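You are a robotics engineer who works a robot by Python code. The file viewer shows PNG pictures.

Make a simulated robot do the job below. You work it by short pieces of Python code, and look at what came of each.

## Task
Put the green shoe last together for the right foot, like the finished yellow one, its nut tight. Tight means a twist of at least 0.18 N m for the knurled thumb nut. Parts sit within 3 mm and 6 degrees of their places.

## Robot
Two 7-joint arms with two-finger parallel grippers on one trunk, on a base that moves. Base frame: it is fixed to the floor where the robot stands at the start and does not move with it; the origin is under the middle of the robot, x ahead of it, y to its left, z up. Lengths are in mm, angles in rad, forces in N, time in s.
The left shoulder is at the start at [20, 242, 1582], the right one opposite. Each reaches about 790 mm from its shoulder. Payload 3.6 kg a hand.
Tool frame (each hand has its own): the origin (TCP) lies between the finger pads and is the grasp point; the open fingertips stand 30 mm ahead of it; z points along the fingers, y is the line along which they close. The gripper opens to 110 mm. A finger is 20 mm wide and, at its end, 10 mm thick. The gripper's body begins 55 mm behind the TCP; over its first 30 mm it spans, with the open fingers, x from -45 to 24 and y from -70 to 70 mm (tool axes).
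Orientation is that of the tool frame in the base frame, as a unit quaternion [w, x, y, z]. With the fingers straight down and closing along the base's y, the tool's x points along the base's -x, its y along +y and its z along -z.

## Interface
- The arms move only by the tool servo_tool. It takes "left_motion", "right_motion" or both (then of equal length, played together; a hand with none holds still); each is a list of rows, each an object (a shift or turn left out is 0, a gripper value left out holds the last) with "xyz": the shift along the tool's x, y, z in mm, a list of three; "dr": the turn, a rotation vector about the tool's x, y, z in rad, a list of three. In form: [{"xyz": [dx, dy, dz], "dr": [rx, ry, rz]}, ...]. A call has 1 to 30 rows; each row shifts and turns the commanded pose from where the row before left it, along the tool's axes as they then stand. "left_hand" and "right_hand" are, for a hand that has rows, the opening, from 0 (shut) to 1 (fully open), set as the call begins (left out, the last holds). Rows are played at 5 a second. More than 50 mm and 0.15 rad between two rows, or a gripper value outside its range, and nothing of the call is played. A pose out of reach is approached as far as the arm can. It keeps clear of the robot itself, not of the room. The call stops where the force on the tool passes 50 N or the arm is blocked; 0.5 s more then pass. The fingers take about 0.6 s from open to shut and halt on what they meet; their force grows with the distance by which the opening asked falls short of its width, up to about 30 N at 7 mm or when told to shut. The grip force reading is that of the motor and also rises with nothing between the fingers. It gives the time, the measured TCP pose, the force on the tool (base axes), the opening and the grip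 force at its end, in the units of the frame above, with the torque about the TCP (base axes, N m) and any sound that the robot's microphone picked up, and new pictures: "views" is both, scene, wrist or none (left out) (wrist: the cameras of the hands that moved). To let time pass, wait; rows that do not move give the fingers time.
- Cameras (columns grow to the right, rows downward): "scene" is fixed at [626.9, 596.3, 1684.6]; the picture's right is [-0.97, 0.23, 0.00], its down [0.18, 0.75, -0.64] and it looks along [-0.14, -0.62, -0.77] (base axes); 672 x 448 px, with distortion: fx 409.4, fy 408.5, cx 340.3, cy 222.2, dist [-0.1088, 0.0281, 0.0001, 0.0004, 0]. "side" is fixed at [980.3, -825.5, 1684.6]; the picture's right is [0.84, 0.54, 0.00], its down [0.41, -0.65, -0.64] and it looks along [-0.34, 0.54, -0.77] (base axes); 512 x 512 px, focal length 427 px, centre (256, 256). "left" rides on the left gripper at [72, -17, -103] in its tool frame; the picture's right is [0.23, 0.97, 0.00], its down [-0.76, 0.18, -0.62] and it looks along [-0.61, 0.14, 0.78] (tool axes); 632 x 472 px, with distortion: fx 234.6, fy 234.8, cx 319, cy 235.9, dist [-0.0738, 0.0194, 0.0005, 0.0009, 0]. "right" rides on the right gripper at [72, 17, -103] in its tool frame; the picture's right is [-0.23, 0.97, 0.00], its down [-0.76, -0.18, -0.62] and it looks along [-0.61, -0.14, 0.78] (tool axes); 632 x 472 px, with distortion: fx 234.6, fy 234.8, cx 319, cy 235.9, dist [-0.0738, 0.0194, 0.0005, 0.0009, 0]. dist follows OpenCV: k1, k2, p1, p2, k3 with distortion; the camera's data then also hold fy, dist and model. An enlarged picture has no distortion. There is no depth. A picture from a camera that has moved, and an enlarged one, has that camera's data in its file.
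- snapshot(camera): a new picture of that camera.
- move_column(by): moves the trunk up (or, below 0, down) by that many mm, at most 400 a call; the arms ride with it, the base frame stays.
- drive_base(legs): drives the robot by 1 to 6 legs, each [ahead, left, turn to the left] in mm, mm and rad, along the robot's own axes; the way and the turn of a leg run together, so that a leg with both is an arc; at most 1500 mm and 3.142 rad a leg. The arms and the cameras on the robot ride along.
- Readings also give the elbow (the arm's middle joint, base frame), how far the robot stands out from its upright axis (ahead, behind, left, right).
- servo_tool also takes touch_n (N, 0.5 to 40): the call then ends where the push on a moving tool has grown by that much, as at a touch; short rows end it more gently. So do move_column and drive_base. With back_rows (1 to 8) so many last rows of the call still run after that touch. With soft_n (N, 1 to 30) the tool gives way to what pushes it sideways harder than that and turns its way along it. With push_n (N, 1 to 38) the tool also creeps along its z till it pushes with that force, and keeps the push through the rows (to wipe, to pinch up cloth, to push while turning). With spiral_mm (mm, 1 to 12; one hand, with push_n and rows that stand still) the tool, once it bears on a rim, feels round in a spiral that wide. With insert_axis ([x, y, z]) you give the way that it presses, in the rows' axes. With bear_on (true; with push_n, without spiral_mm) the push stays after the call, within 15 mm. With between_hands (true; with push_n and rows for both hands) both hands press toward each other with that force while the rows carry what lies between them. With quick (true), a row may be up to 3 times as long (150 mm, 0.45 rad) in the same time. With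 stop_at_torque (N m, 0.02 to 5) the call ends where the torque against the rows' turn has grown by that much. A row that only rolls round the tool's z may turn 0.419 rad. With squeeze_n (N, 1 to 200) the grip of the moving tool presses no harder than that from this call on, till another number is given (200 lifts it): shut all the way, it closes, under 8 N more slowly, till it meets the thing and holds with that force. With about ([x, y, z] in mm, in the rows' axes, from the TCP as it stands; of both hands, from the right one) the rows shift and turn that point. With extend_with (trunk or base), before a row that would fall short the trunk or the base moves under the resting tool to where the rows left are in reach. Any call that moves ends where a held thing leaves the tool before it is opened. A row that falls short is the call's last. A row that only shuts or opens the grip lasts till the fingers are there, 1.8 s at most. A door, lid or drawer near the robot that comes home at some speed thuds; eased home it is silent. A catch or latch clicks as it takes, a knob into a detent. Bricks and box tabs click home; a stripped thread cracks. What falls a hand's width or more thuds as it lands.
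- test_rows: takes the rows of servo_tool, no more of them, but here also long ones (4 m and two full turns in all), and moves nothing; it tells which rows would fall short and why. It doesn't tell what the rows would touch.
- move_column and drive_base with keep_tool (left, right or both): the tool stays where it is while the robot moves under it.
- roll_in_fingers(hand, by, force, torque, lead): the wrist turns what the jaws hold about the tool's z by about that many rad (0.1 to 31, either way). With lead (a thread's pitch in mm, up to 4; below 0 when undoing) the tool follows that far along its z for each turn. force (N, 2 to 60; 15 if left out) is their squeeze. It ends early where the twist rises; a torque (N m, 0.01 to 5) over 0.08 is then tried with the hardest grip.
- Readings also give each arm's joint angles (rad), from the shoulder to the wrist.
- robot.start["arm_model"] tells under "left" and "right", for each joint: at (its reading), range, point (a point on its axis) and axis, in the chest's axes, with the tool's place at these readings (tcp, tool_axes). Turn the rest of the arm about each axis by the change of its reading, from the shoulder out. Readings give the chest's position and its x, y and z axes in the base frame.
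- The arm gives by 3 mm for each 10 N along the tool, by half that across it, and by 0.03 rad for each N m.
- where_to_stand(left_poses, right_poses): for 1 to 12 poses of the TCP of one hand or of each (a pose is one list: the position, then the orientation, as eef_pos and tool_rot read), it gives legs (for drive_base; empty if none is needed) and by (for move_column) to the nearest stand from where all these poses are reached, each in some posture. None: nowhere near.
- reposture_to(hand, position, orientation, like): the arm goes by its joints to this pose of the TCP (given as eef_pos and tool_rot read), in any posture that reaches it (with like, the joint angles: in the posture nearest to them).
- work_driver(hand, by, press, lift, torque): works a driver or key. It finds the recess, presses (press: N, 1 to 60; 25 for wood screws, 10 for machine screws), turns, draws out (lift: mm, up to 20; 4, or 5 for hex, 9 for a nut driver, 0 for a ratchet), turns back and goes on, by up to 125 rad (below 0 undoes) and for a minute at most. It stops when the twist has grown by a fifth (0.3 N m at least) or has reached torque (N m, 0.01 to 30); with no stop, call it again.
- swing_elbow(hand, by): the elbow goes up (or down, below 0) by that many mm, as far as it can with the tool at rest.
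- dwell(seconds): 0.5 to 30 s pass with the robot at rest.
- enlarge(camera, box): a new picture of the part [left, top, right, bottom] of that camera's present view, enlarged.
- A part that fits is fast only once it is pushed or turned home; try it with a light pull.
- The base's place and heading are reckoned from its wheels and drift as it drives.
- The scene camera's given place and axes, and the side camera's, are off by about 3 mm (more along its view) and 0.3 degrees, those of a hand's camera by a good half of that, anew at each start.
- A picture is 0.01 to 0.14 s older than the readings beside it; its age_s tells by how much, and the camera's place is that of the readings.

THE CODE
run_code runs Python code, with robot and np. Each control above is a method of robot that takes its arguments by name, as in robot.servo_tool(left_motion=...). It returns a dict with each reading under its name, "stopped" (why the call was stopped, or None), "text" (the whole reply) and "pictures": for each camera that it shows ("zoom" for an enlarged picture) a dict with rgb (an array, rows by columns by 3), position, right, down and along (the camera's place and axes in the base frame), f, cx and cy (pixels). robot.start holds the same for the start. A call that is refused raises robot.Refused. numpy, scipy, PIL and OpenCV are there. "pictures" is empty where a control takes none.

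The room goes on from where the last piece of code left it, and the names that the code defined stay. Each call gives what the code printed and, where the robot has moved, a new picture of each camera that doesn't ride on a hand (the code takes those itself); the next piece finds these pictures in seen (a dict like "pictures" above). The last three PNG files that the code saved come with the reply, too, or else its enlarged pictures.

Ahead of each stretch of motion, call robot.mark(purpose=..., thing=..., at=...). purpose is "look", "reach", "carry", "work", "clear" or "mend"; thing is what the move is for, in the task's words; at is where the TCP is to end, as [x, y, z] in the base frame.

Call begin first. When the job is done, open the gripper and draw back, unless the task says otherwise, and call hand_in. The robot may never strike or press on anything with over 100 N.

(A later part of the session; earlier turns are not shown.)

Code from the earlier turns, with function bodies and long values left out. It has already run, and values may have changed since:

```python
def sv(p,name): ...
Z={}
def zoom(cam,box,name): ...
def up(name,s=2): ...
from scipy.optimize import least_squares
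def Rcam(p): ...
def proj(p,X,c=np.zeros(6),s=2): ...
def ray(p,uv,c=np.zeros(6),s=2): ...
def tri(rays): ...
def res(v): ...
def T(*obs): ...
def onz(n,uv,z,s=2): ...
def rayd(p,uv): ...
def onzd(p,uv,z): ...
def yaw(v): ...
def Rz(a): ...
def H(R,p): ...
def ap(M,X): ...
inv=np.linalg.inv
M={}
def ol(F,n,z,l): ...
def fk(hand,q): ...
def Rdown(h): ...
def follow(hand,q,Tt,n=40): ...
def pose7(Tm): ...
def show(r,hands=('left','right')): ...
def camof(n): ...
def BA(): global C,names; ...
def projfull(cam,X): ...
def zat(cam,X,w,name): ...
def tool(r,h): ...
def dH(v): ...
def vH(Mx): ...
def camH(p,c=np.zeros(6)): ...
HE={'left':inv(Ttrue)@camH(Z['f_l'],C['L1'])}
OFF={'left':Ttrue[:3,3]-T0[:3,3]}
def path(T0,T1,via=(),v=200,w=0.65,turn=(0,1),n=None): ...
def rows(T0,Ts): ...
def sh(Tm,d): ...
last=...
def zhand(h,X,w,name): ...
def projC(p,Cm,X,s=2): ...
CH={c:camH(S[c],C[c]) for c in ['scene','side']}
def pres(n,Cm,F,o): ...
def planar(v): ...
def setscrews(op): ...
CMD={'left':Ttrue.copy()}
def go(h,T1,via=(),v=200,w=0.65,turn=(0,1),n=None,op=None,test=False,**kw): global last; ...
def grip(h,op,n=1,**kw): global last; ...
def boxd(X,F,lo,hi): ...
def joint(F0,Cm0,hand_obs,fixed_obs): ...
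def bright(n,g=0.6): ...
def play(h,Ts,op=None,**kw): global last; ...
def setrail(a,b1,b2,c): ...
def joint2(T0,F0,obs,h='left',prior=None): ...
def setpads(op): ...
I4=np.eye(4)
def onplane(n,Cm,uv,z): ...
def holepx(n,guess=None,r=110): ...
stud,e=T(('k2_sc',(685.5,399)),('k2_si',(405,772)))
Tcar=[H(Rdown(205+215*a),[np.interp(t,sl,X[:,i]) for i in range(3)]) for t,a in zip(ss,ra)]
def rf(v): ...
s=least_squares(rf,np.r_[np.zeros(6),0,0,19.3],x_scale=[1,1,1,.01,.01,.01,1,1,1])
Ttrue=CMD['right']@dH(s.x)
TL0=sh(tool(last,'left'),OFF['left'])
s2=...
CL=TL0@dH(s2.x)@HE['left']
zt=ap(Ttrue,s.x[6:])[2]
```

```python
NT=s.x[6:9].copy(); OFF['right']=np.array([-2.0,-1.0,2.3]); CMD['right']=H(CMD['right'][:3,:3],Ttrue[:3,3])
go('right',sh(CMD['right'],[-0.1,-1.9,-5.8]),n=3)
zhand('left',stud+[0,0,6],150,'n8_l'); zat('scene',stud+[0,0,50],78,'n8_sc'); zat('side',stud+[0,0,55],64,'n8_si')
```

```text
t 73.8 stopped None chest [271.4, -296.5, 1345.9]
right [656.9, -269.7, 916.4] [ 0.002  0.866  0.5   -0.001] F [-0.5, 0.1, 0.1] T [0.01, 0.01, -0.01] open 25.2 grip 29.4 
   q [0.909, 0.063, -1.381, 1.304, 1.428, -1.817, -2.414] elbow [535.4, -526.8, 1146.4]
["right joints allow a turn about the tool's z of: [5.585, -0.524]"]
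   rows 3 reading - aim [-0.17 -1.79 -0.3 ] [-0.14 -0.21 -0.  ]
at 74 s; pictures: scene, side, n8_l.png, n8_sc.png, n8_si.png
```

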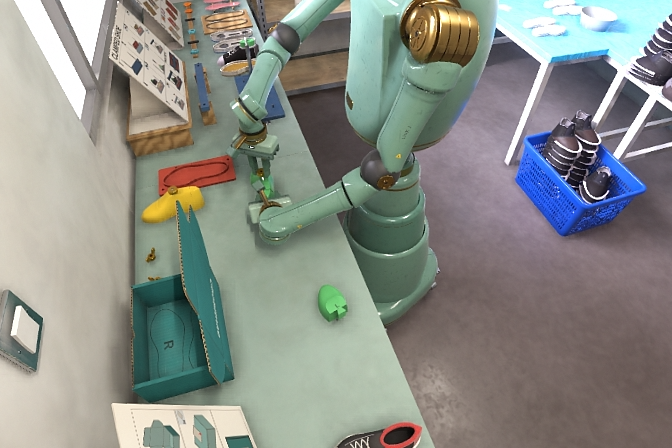

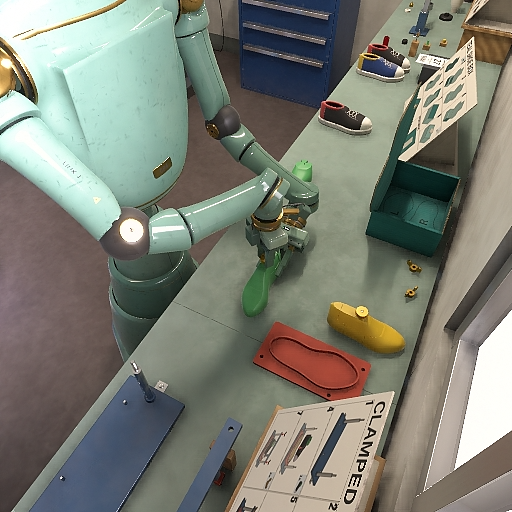

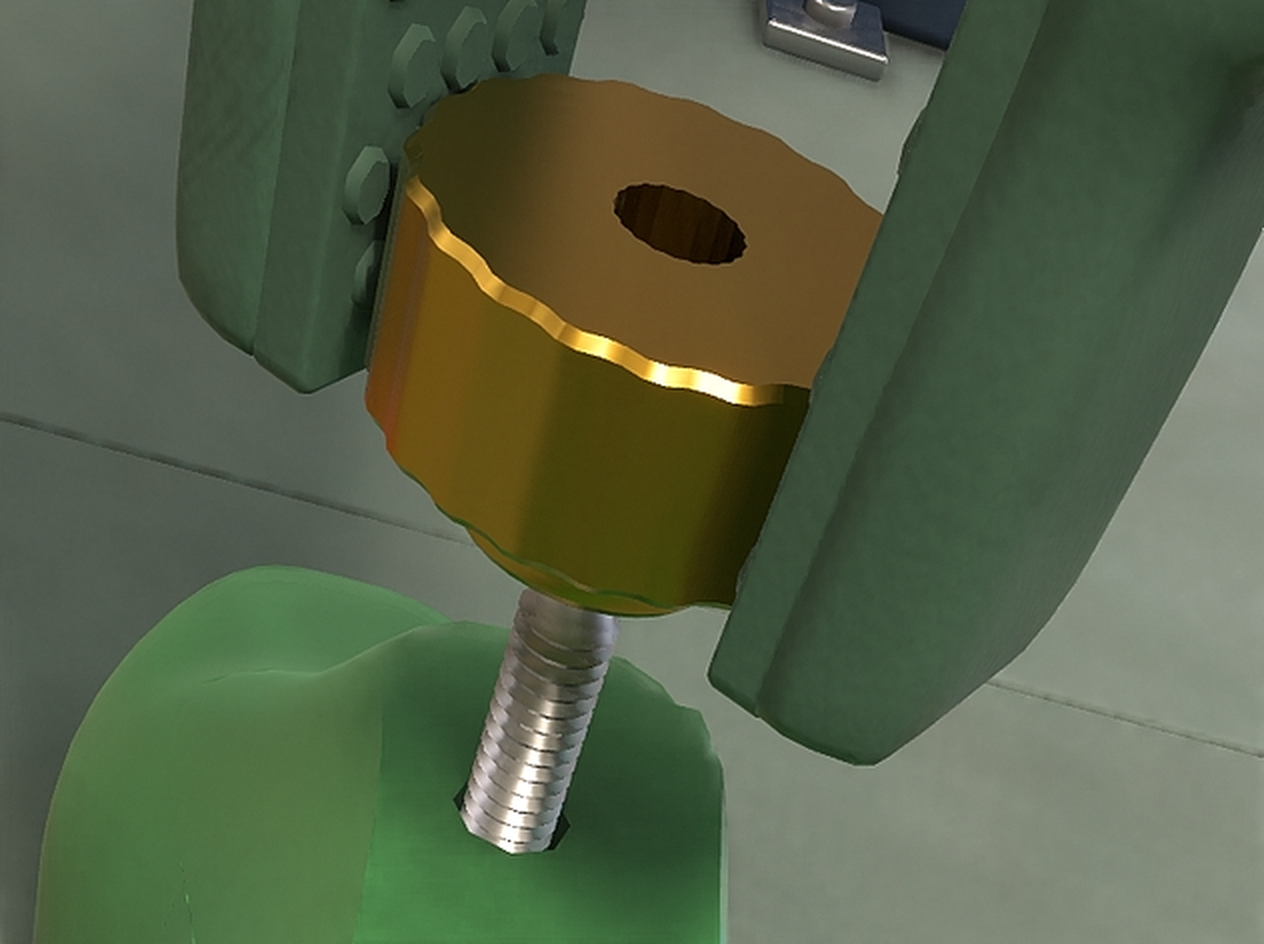

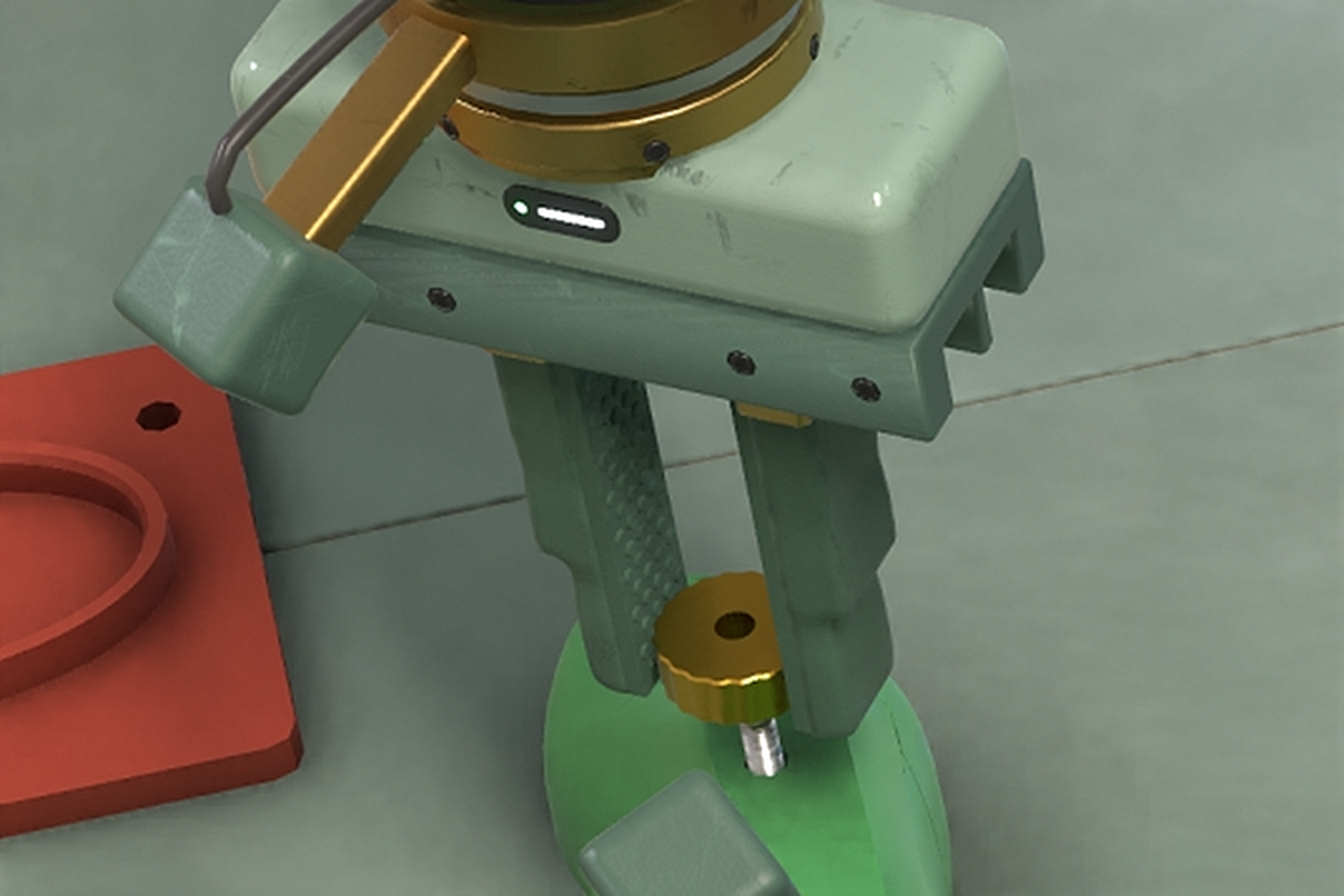

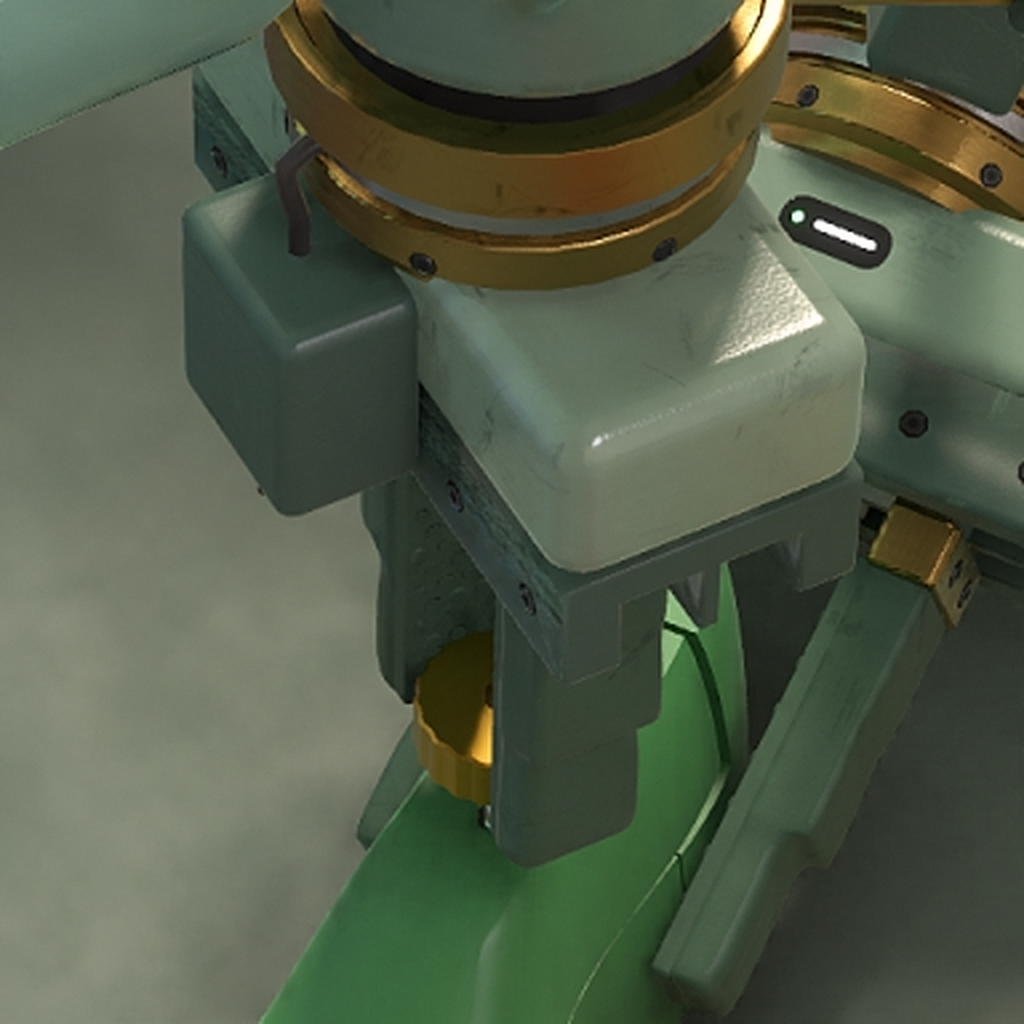

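```python
M['nt']=NT
s=least_squares(lambda v:np.r_[pres('n8_sc',CH['scene'],CMD['right']@dH(v),dict(rf2=(442,299),rf1=(741,363),rf0=(866,390),nt=(735.5,625))),pres('n8_si',CH['side'],CMD['right']@dH(v),dict(rb0=(220,162),rb2=(455,495),rb3=(527,598))),pres('n8_l',CL,CMD['right']@dH(v),dict(nt=(680.5,223)))/5],np.zeros(6),x_scale=[1,1,1,.01,.01,.01]); Ttrue=CMD['right']@dH(s.x)
print(s.fun.round(1),'tool vs aim',vH(dH(s.x)),'nut bottom - stud',ap(Ttrue,NT+[0,0,14])-stud)
```

```text
[-0.6  0.6  0.1  0.4 -0.4 -0.1 -0.1  0.2 -1.1 -0.6 -0.4  0.2  0.1 -0.1 -0.4 -0.4] tool vs aim [-1.23  1.33 -0.74 -0.19 -0.22  0.13] nut bottom - stud [ 0.58 -1.77  2.26]
at 74 s; pictures: none, as the robot has not moved
```

```python
CMD['right']=H(CMD['right'][:3,:3],Ttrue[:3,3]); T0=CMD['right']
play('right',[sh(T0,[-0.5,1.6,-z]) for z in [0.6,1.6,2.6,3.6,4.6,5.4]],touch_n=4)
zhand('left',stud+[0,0,3],150,'n9_l'); zat('scene',stud+[0,0,48],78,'n9_sc'); zat('side',stud+[0,0,50],64,'n9_si')
```

```text
t 75.5 stopped None chest [271.4, -296.5, 1345.9]
right [655.8, -267.0, 912.0] [ 0.002  0.866  0.501 -0.001] F [0.3, 0.4, -0.5] T [0.02, 0.02, 0.01] open 25.2 grip 29.9 
   q [0.902, 0.054, -1.384, 1.285, 1.412, -1.801, -2.428] elbow [531.4, -526.7, 1144.9]
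["right joints allow a turn about the tool's z of: [5.411, -0.524]"]
   reading - aim [-1.3   1.04 -0.04]
at 75 s; pictures: scene, side, n9_l.png, n9_sc.png, n9_si.png
```

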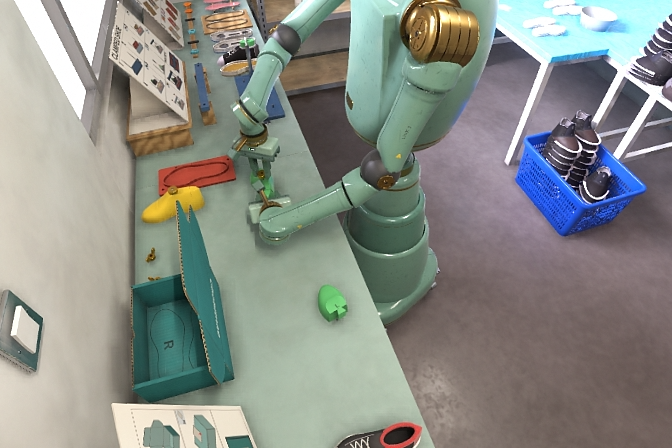

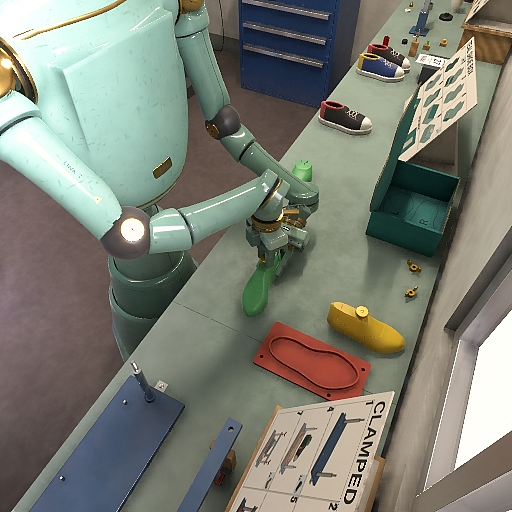

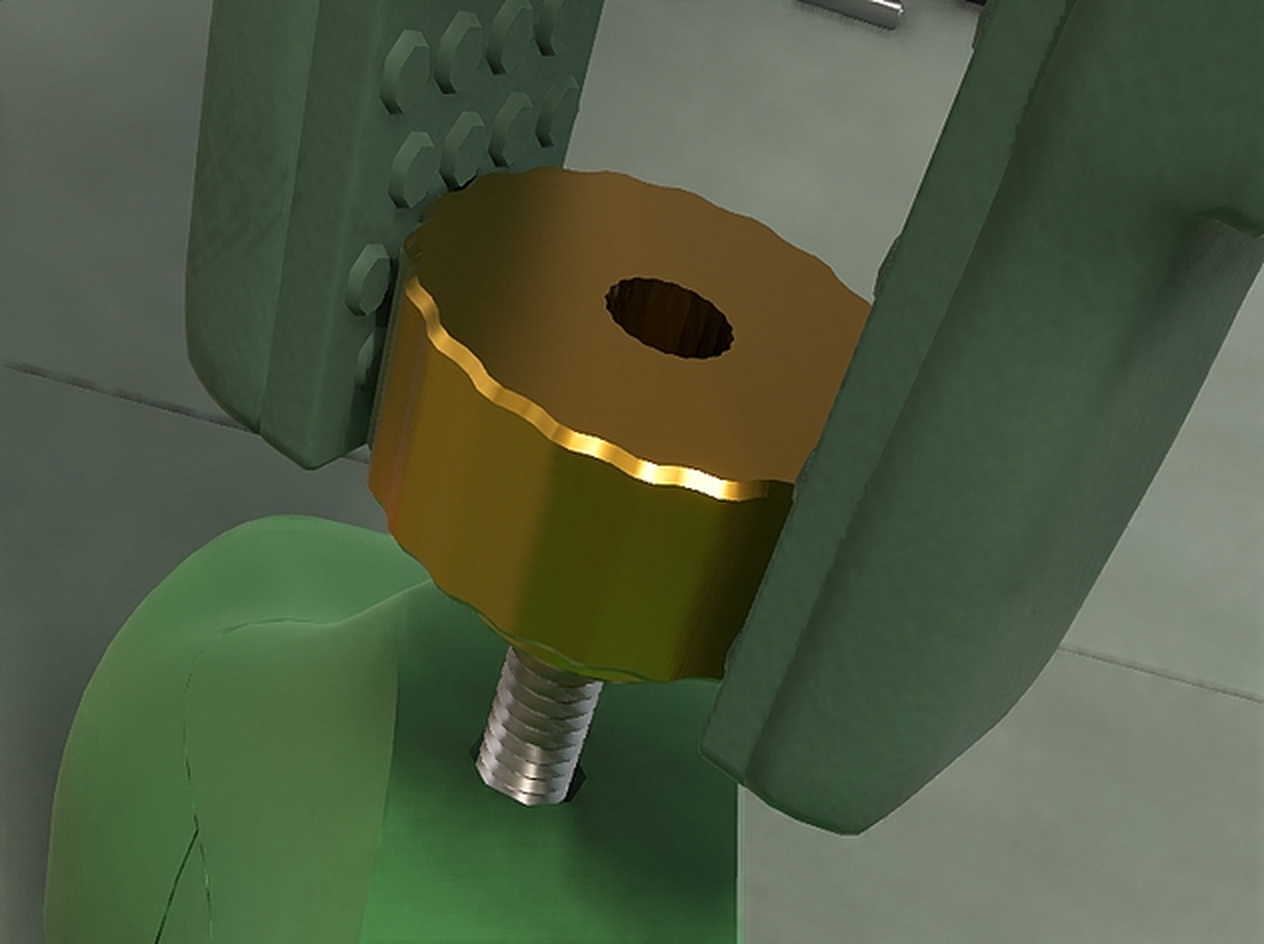

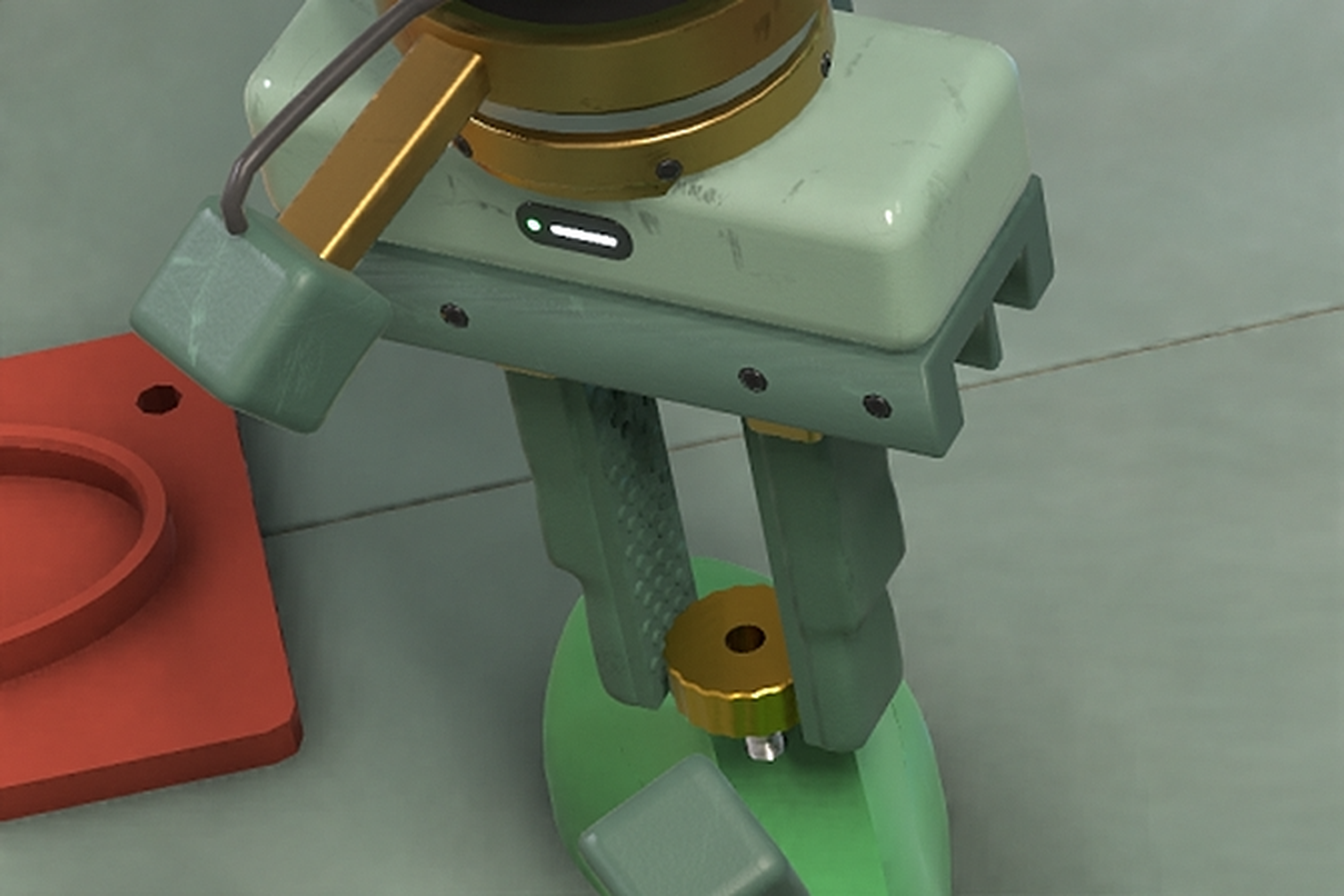

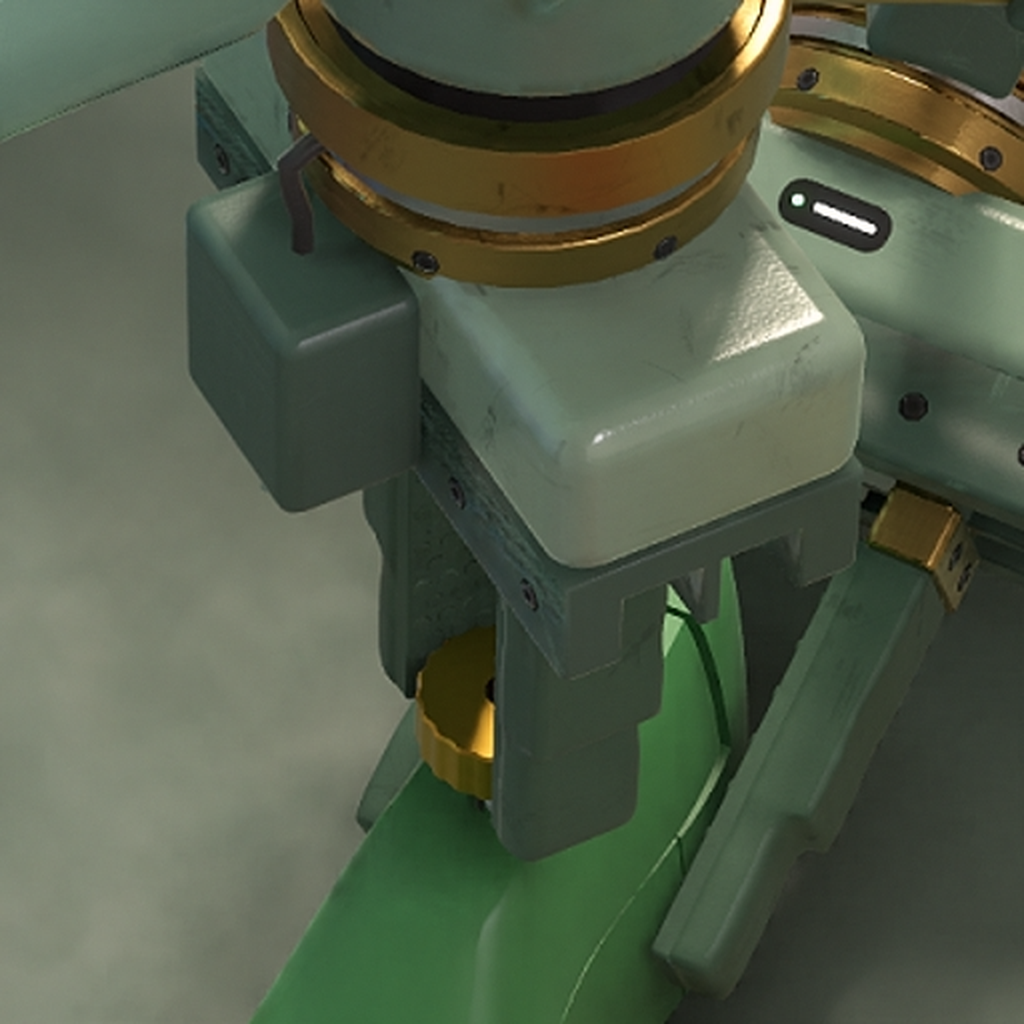

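```python
s=least_squares(lambda v:np.r_[pres('n9_sc',CH['scene'],CMD['right']@dH(v),dict(rf2=(454,315),rf1=(752.5,379),rf0=(877,406),nt=(745,638.5))),pres('n9_si',CH['side'],CMD['right']@dH(v),dict(rb0=(222,159),rb2=(457,492),rb3=(529,594))),pres('n9_l',CL,CMD['right']@dH(v),dict(nt=(669.5,318)))/5],np.zeros(6),x_scale=[1,1,1,.01,.01,.01]); Ttrue=CMD['right']@dH(s.x)
d=ap(Ttrue,NT+[0,0,14])-stud; print(s.fun.round(1),'tool vs aim',vH(dH(s.x)),'nut bottom - stud',d)
assert np.abs(d[:2]).max()<1.2
T0=CMD['right']
play('right',[sh(T0,[-d[0]*.6,-d[1]*.6,-z]) for z in [0.8,1.6,2.4,3.2,4.0,4.8]],touch_n=3)
def nutz(n):
    zhand('left',stud+[0,0,-1],150,n)
zhand('left',stud+[0,0,0],150,'n10_l'); show(last,['left'])
```

```text
[-0.1  0.3  0.   0.1 -0.4 -0.4  0.1  0.  -0.1  0.4 -0.2 -0.3 -0.  -0.3 -0.1  0.2] tool vs aim [ 0.36 -0.54 -0.31 -0.22 -0.08  0.08] nut bottom - stud [-0.15  0.48 -2.83]
t 77.0 stopped None chest [271.4, -296.5, 1345.9]
right [658.1, -268.1, 907.5] [ 0.002  0.866  0.5   -0.001] F [0.5, 0.2, -0.3] T [-0.01, 0.0, -0.01] open 25.2 grip 29.4 
   q [0.895, 0.051, -1.384, 1.267, 1.4, -1.784, -2.443] elbow [529.2, -525.2, 1142.6]
["right joints allow a turn about the tool's z of: [5.236, -0.524]"]
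   reading - aim [0.91 0.22 0.26]
t 77.0 stopped None chest [271.4, -296.5, 1345.9]
left [652.5, -225.2, 830.5] [ 0.367  0.613 -0.581  0.389] F [-0.1, 0.7, 0.1] T [0.03, -0.01, -0.04] open 42.3 grip 29.9 
   q [0.269, 0.023, -0.045, 0.96, 1.693, -1.604, 1.719] elbow [390.1, -49.1, 1047.6]
["right joints allow a turn about the tool's z of: [5.236, -0.524]"]
at 77 s; pictures: scene, side, n10_l.png
```

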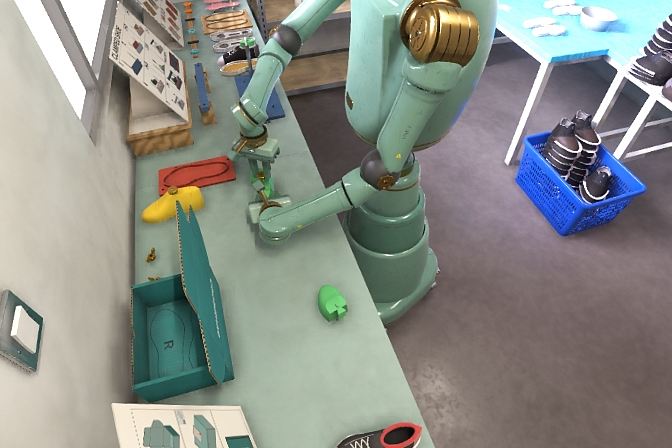

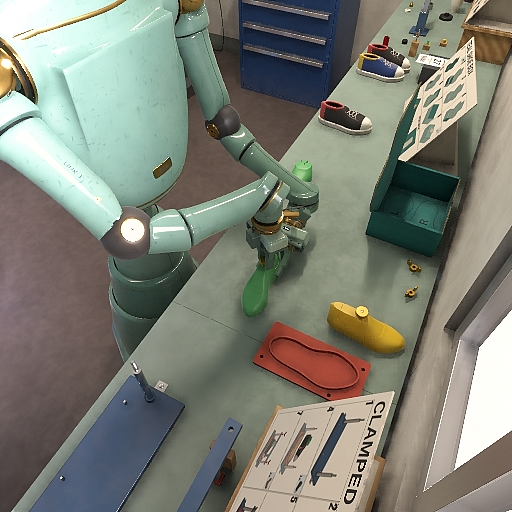

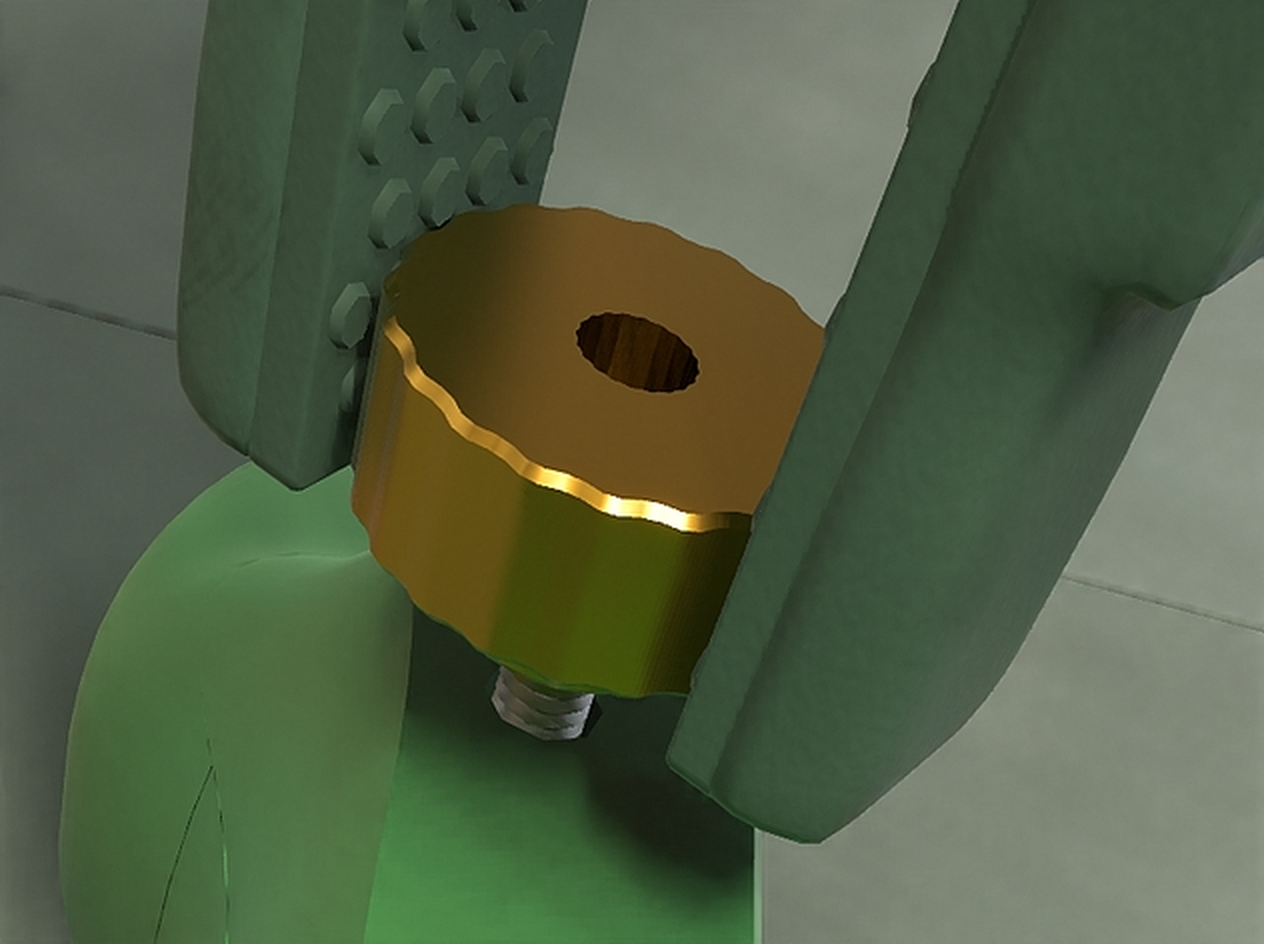

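```python
def axisz(n,uv):
    p=Z[n]; d=CL[:3,:3]@np.array([(uv[0]/2-p['cx'])/p['f'],(uv[1]/2-p['cy'])/p['f'],1]); o=CL[:3,3]; t=(stud[:2]-o[:2])@d[:2]/(d[:2]@d[:2]); return o+d*t-stud
print('nut top over stud tip',axisz('n9_l',(669.5,318)),axisz('n10_l',(638,352)))
T0=CMD['right']
play('right',[sh(T0,[0,0,-z]) for z in np.arange(1,11)*0.8],touch_n=3)
zhand('left',stud+[0,0,0],150,'n11_l'); show(last,['left'])
```

```text
nut top over stud tip [-0.23  0.02 11.  ] [ 0.6  -0.04  6.03]
t 78.4 stopped stopped in row 4 (right hand): the force on the tool changed by as much as was asked; the commanded pose now lies on the row's line, as far along as the tool got chest [271.3, -296.6, 1345.9]
right [657.9, -267.3, 903.5] [0.002 0.866 0.5   0.   ] F [0.8, -1.2, 1.5] T [0.03, 0.03, 0.02] open 25.2 grip 30.0 
   q [0.892, 0.049, -1.386, 1.264, 1.393, -1.777, -2.447] elbow [531.8, -521.2, 1142.0]
["right joints allow a turn about the tool's z of: [5.236, -0.524]", "stopped in row 4 (right hand): the force on the tool changed by as much as was asked; the commanded pose now lies on the row's line, as far along as the tool got"]
   reading - aim [0.71 1.02 4.26]
t 78.4 stopped stopped in row 4 (right hand): the force on the tool changed by as much as was asked; the commanded pose now lies on the row's line, as far along as the tool got chest [271.3, -296.6, 1345.9]
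left [652.4, -225.1, 830.3] [ 0.367  0.613 -0.581  0.39 ] F [-0.3, 0.7, -1.0] T [0.06, 0.0, -0.01] open 42.3 grip 30.0 
   q [0.269, 0.023, -0.045, 0.958, 1.695, -1.604, 1.717] elbow [390.1, -49.1, 1047.6]
["right joints allow a turn about the tool's z of: [5.236, -0.524]", "stopped in row 4 (right hand): the force on the tool changed by as much as was asked; the commanded pose now lies on the row's line, as far along as the tool got"]
at 78 s; pictures: scene, side, n11_l.png
```

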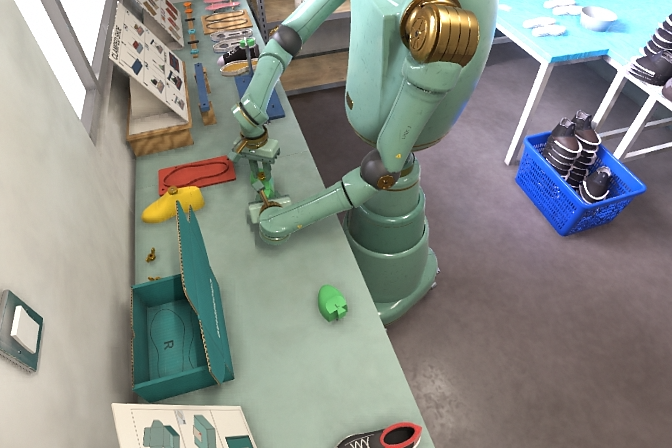

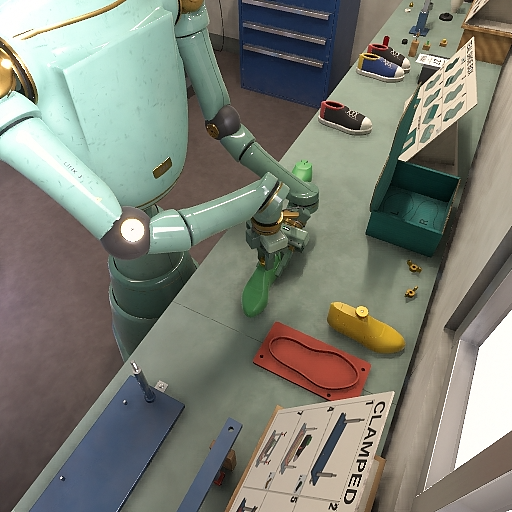

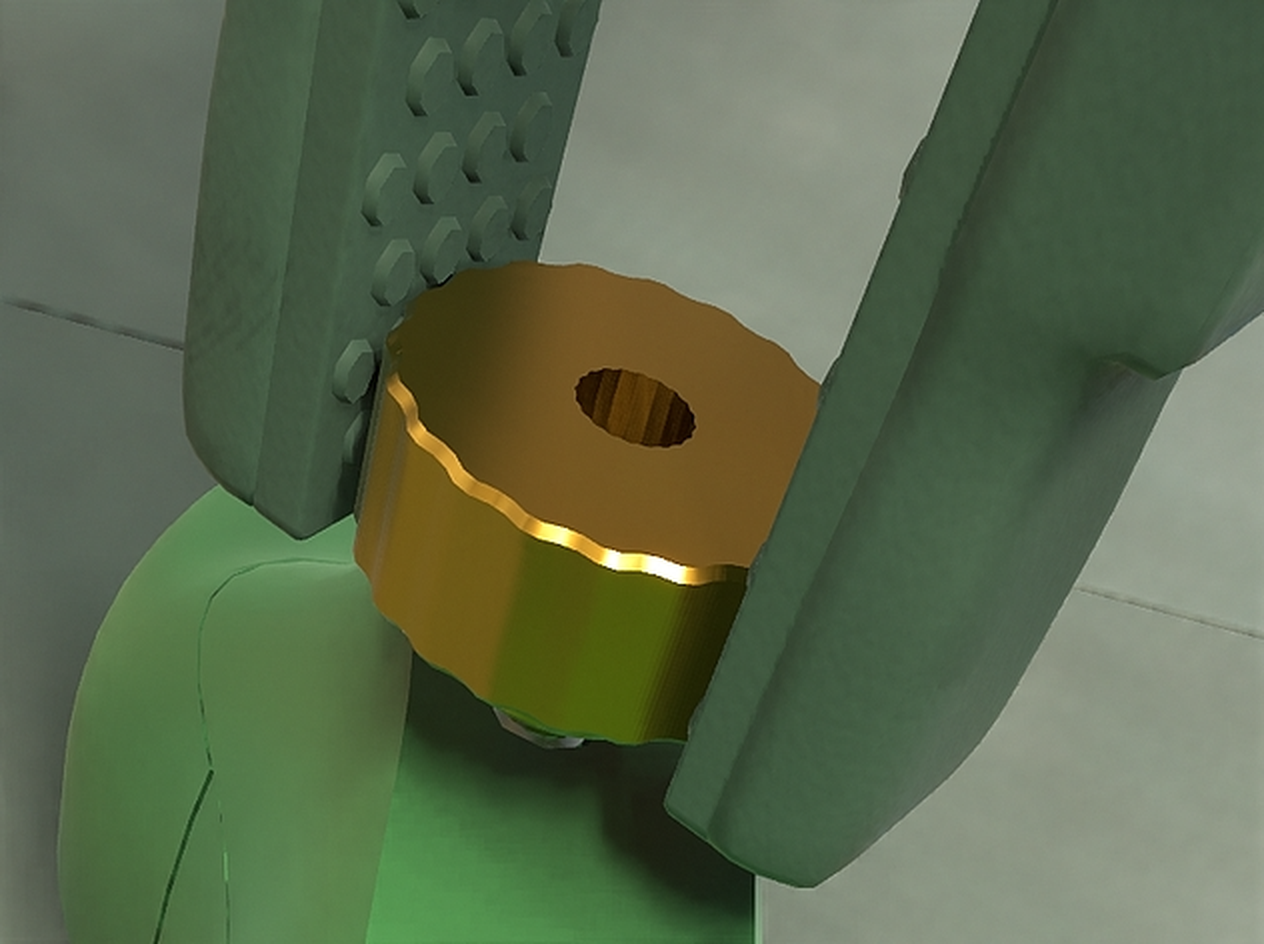

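```python
print('nut top over stud tip',axisz('n11_l',(635,407)))
rw=[{'dr':[0,0,a]} for a in [0.12,0.24]+[0.32]*13+[0.24,0.12]]
t=robot.test_rows(right_motion=rw)['text']; print(t); assert 'every row is in reach' in t
robot.mark(purpose='work',thing='knurled thumb nut',at=(stud+[0,0,20]).tolist())
r=robot.servo_tool(right_motion=rw,push_n=3,stop_at_torque=0.15); last=r; show(r)
zoom('left',[255,5,405,117],'n12_l'); up('n12_l'); zhand('right',stud+[0,0,3],170,'n12_r')
```

```text
nut top over stud tip [ 0.03 -0.    3.9 ]
every row is in reach
t 82.2 stopped None chest [271.4, -296.4, 1345.9]
left [652.2, -224.9, 830.3] [ 0.368  0.612 -0.582  0.389] F [-1.0, 2.5, -0.4] T [0.08, -0.08, -0.09] open 42.3 grip 30.3 
   q [0.269, 0.023, -0.045, 0.958, 1.695, -1.606, 1.717] elbow [390.1, -49.1, 1047.6]
right [657.1, -267.2, 902.6] [0.    0.34  0.941 0.   ] F [1.1, -1.5, 1.1] T [0.01, -0.07, 0.01] open 25.2 grip 29.6 
   q [0.522, -0.148, -0.782, 1.262, 0.956, -2.108, 2.217] elbow [449.0, -472.4, 1086.3]
["right joints allow a turn about the tool's z of: [0.349, -5.411]"]
at 82 s; pictures: scene, side, n12_l.png, n12_r.png
```

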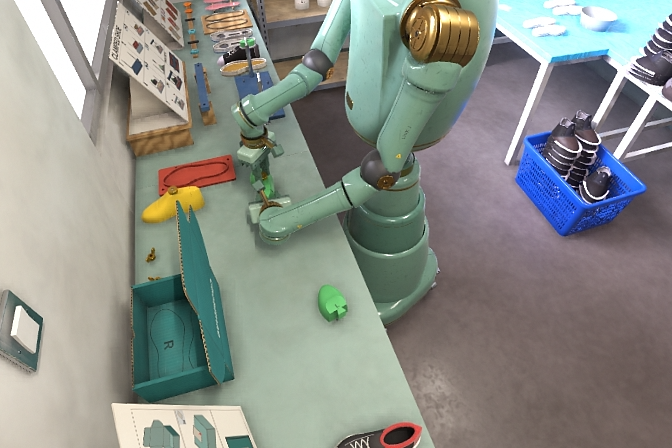

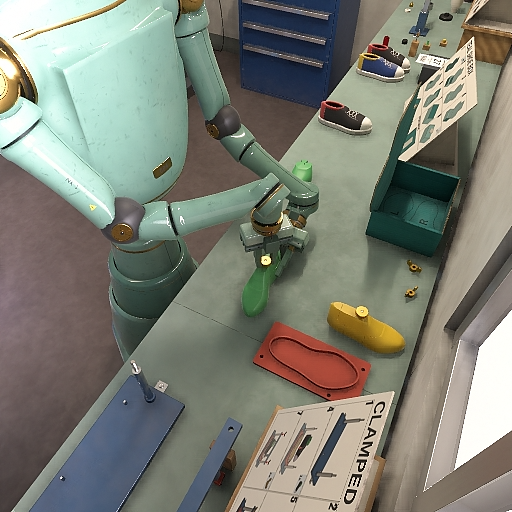

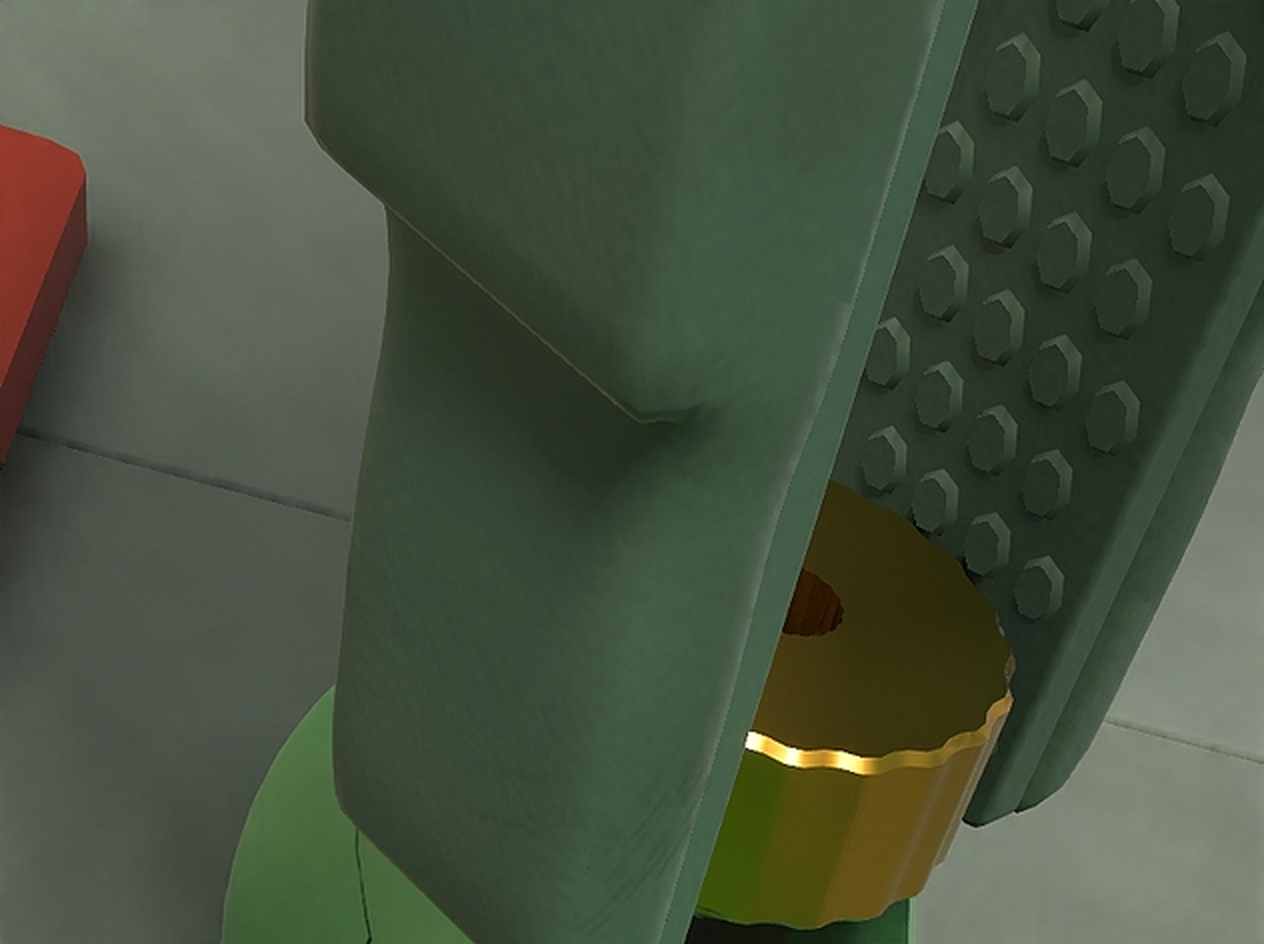

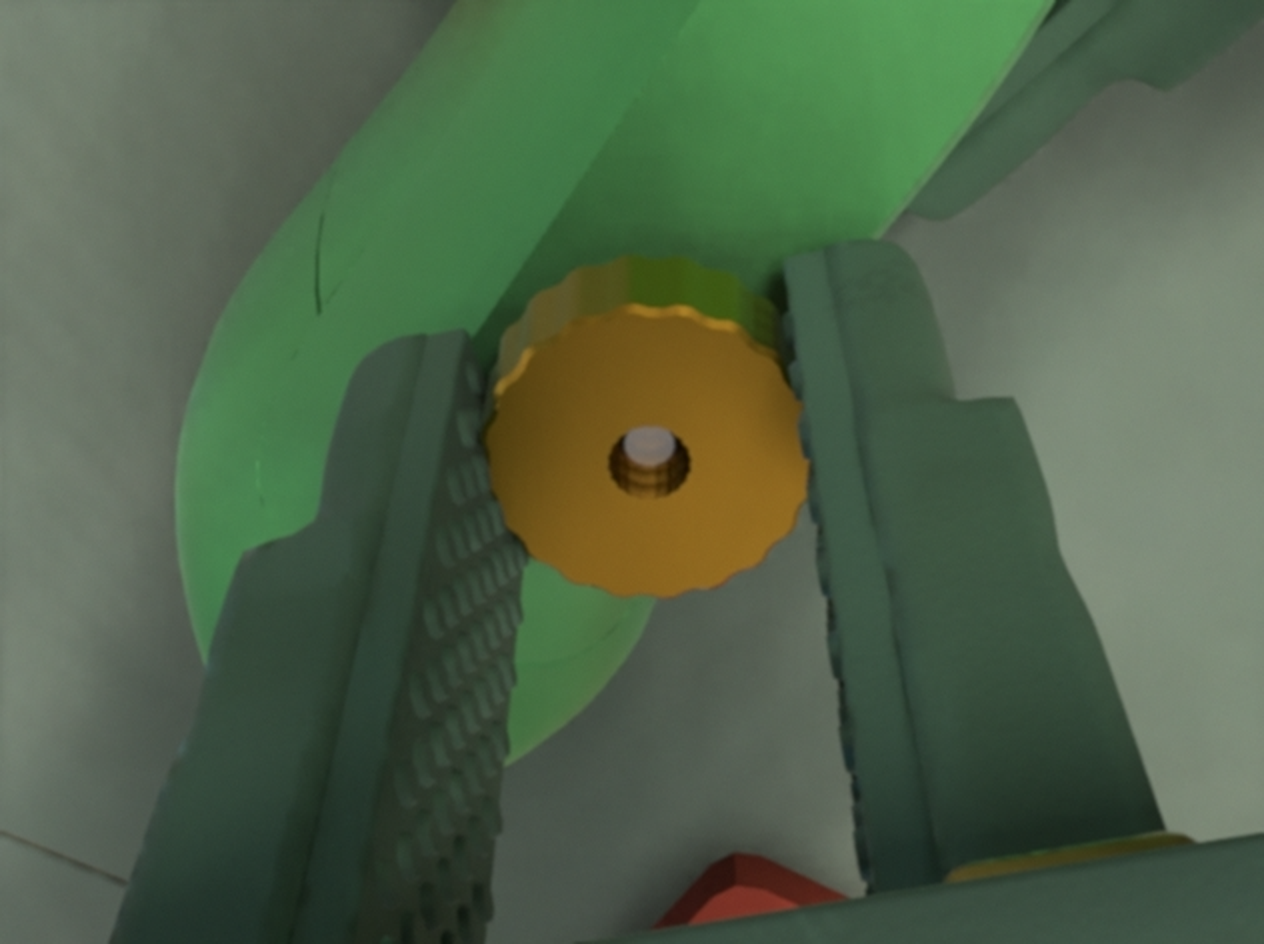

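```python
zat('side',stud,32,'n13_si')
robot.mark(purpose='work',thing='knurled thumb nut',at=(stud+[0,0,20]).tolist())
r=robot.roll_in_fingers(hand='right',by=26,force=15,torque=0.27,lead=1.0); last=r; show(r); print([k for k in r if k not in robot.start])
zat('side',stud,32,'n14_si'); zhand('right',stud+[0,0,1],170,'n14_r')
```

```text
t 140.5 stopped the twist at the wrist rose to the torque asked for chest [270.1, -297.1, 1347.3]
left [652.5, -225.2, 830.3] [ 0.367  0.612 -0.581  0.391] F [0.0, -1.2, 1.8] T [-0.01, -0.07, 0.03] open 42.3 grip 29.9 
   q [0.272, 0.021, -0.044, 0.948, 1.695, -1.602, 1.709] elbow [390.1, -49.2, 1048.2]
right [656.7, -266.4, 899.0] [ 0.005  0.739 -0.673  0.   ] F [0.0, 0.0, 0.6] T [0.01, -0.04, -0.02] open 40.3 grip 0.1 
   q [0.899, 0.042, -1.407, 1.236, 1.401, -1.751, 0.058] elbow [530.5, -522.8, 1147.7]
['fingers rolled: 20.56', 'strokes: 10', 'stopped: the twist at the wrist rose to the torque asked for']
['left_mean force', 'right_mean force', 'fingers rolled', 'strokes']
at 140 s; pictures: scene, side, n13_si.png, n14_si.png, n14_r.png
```

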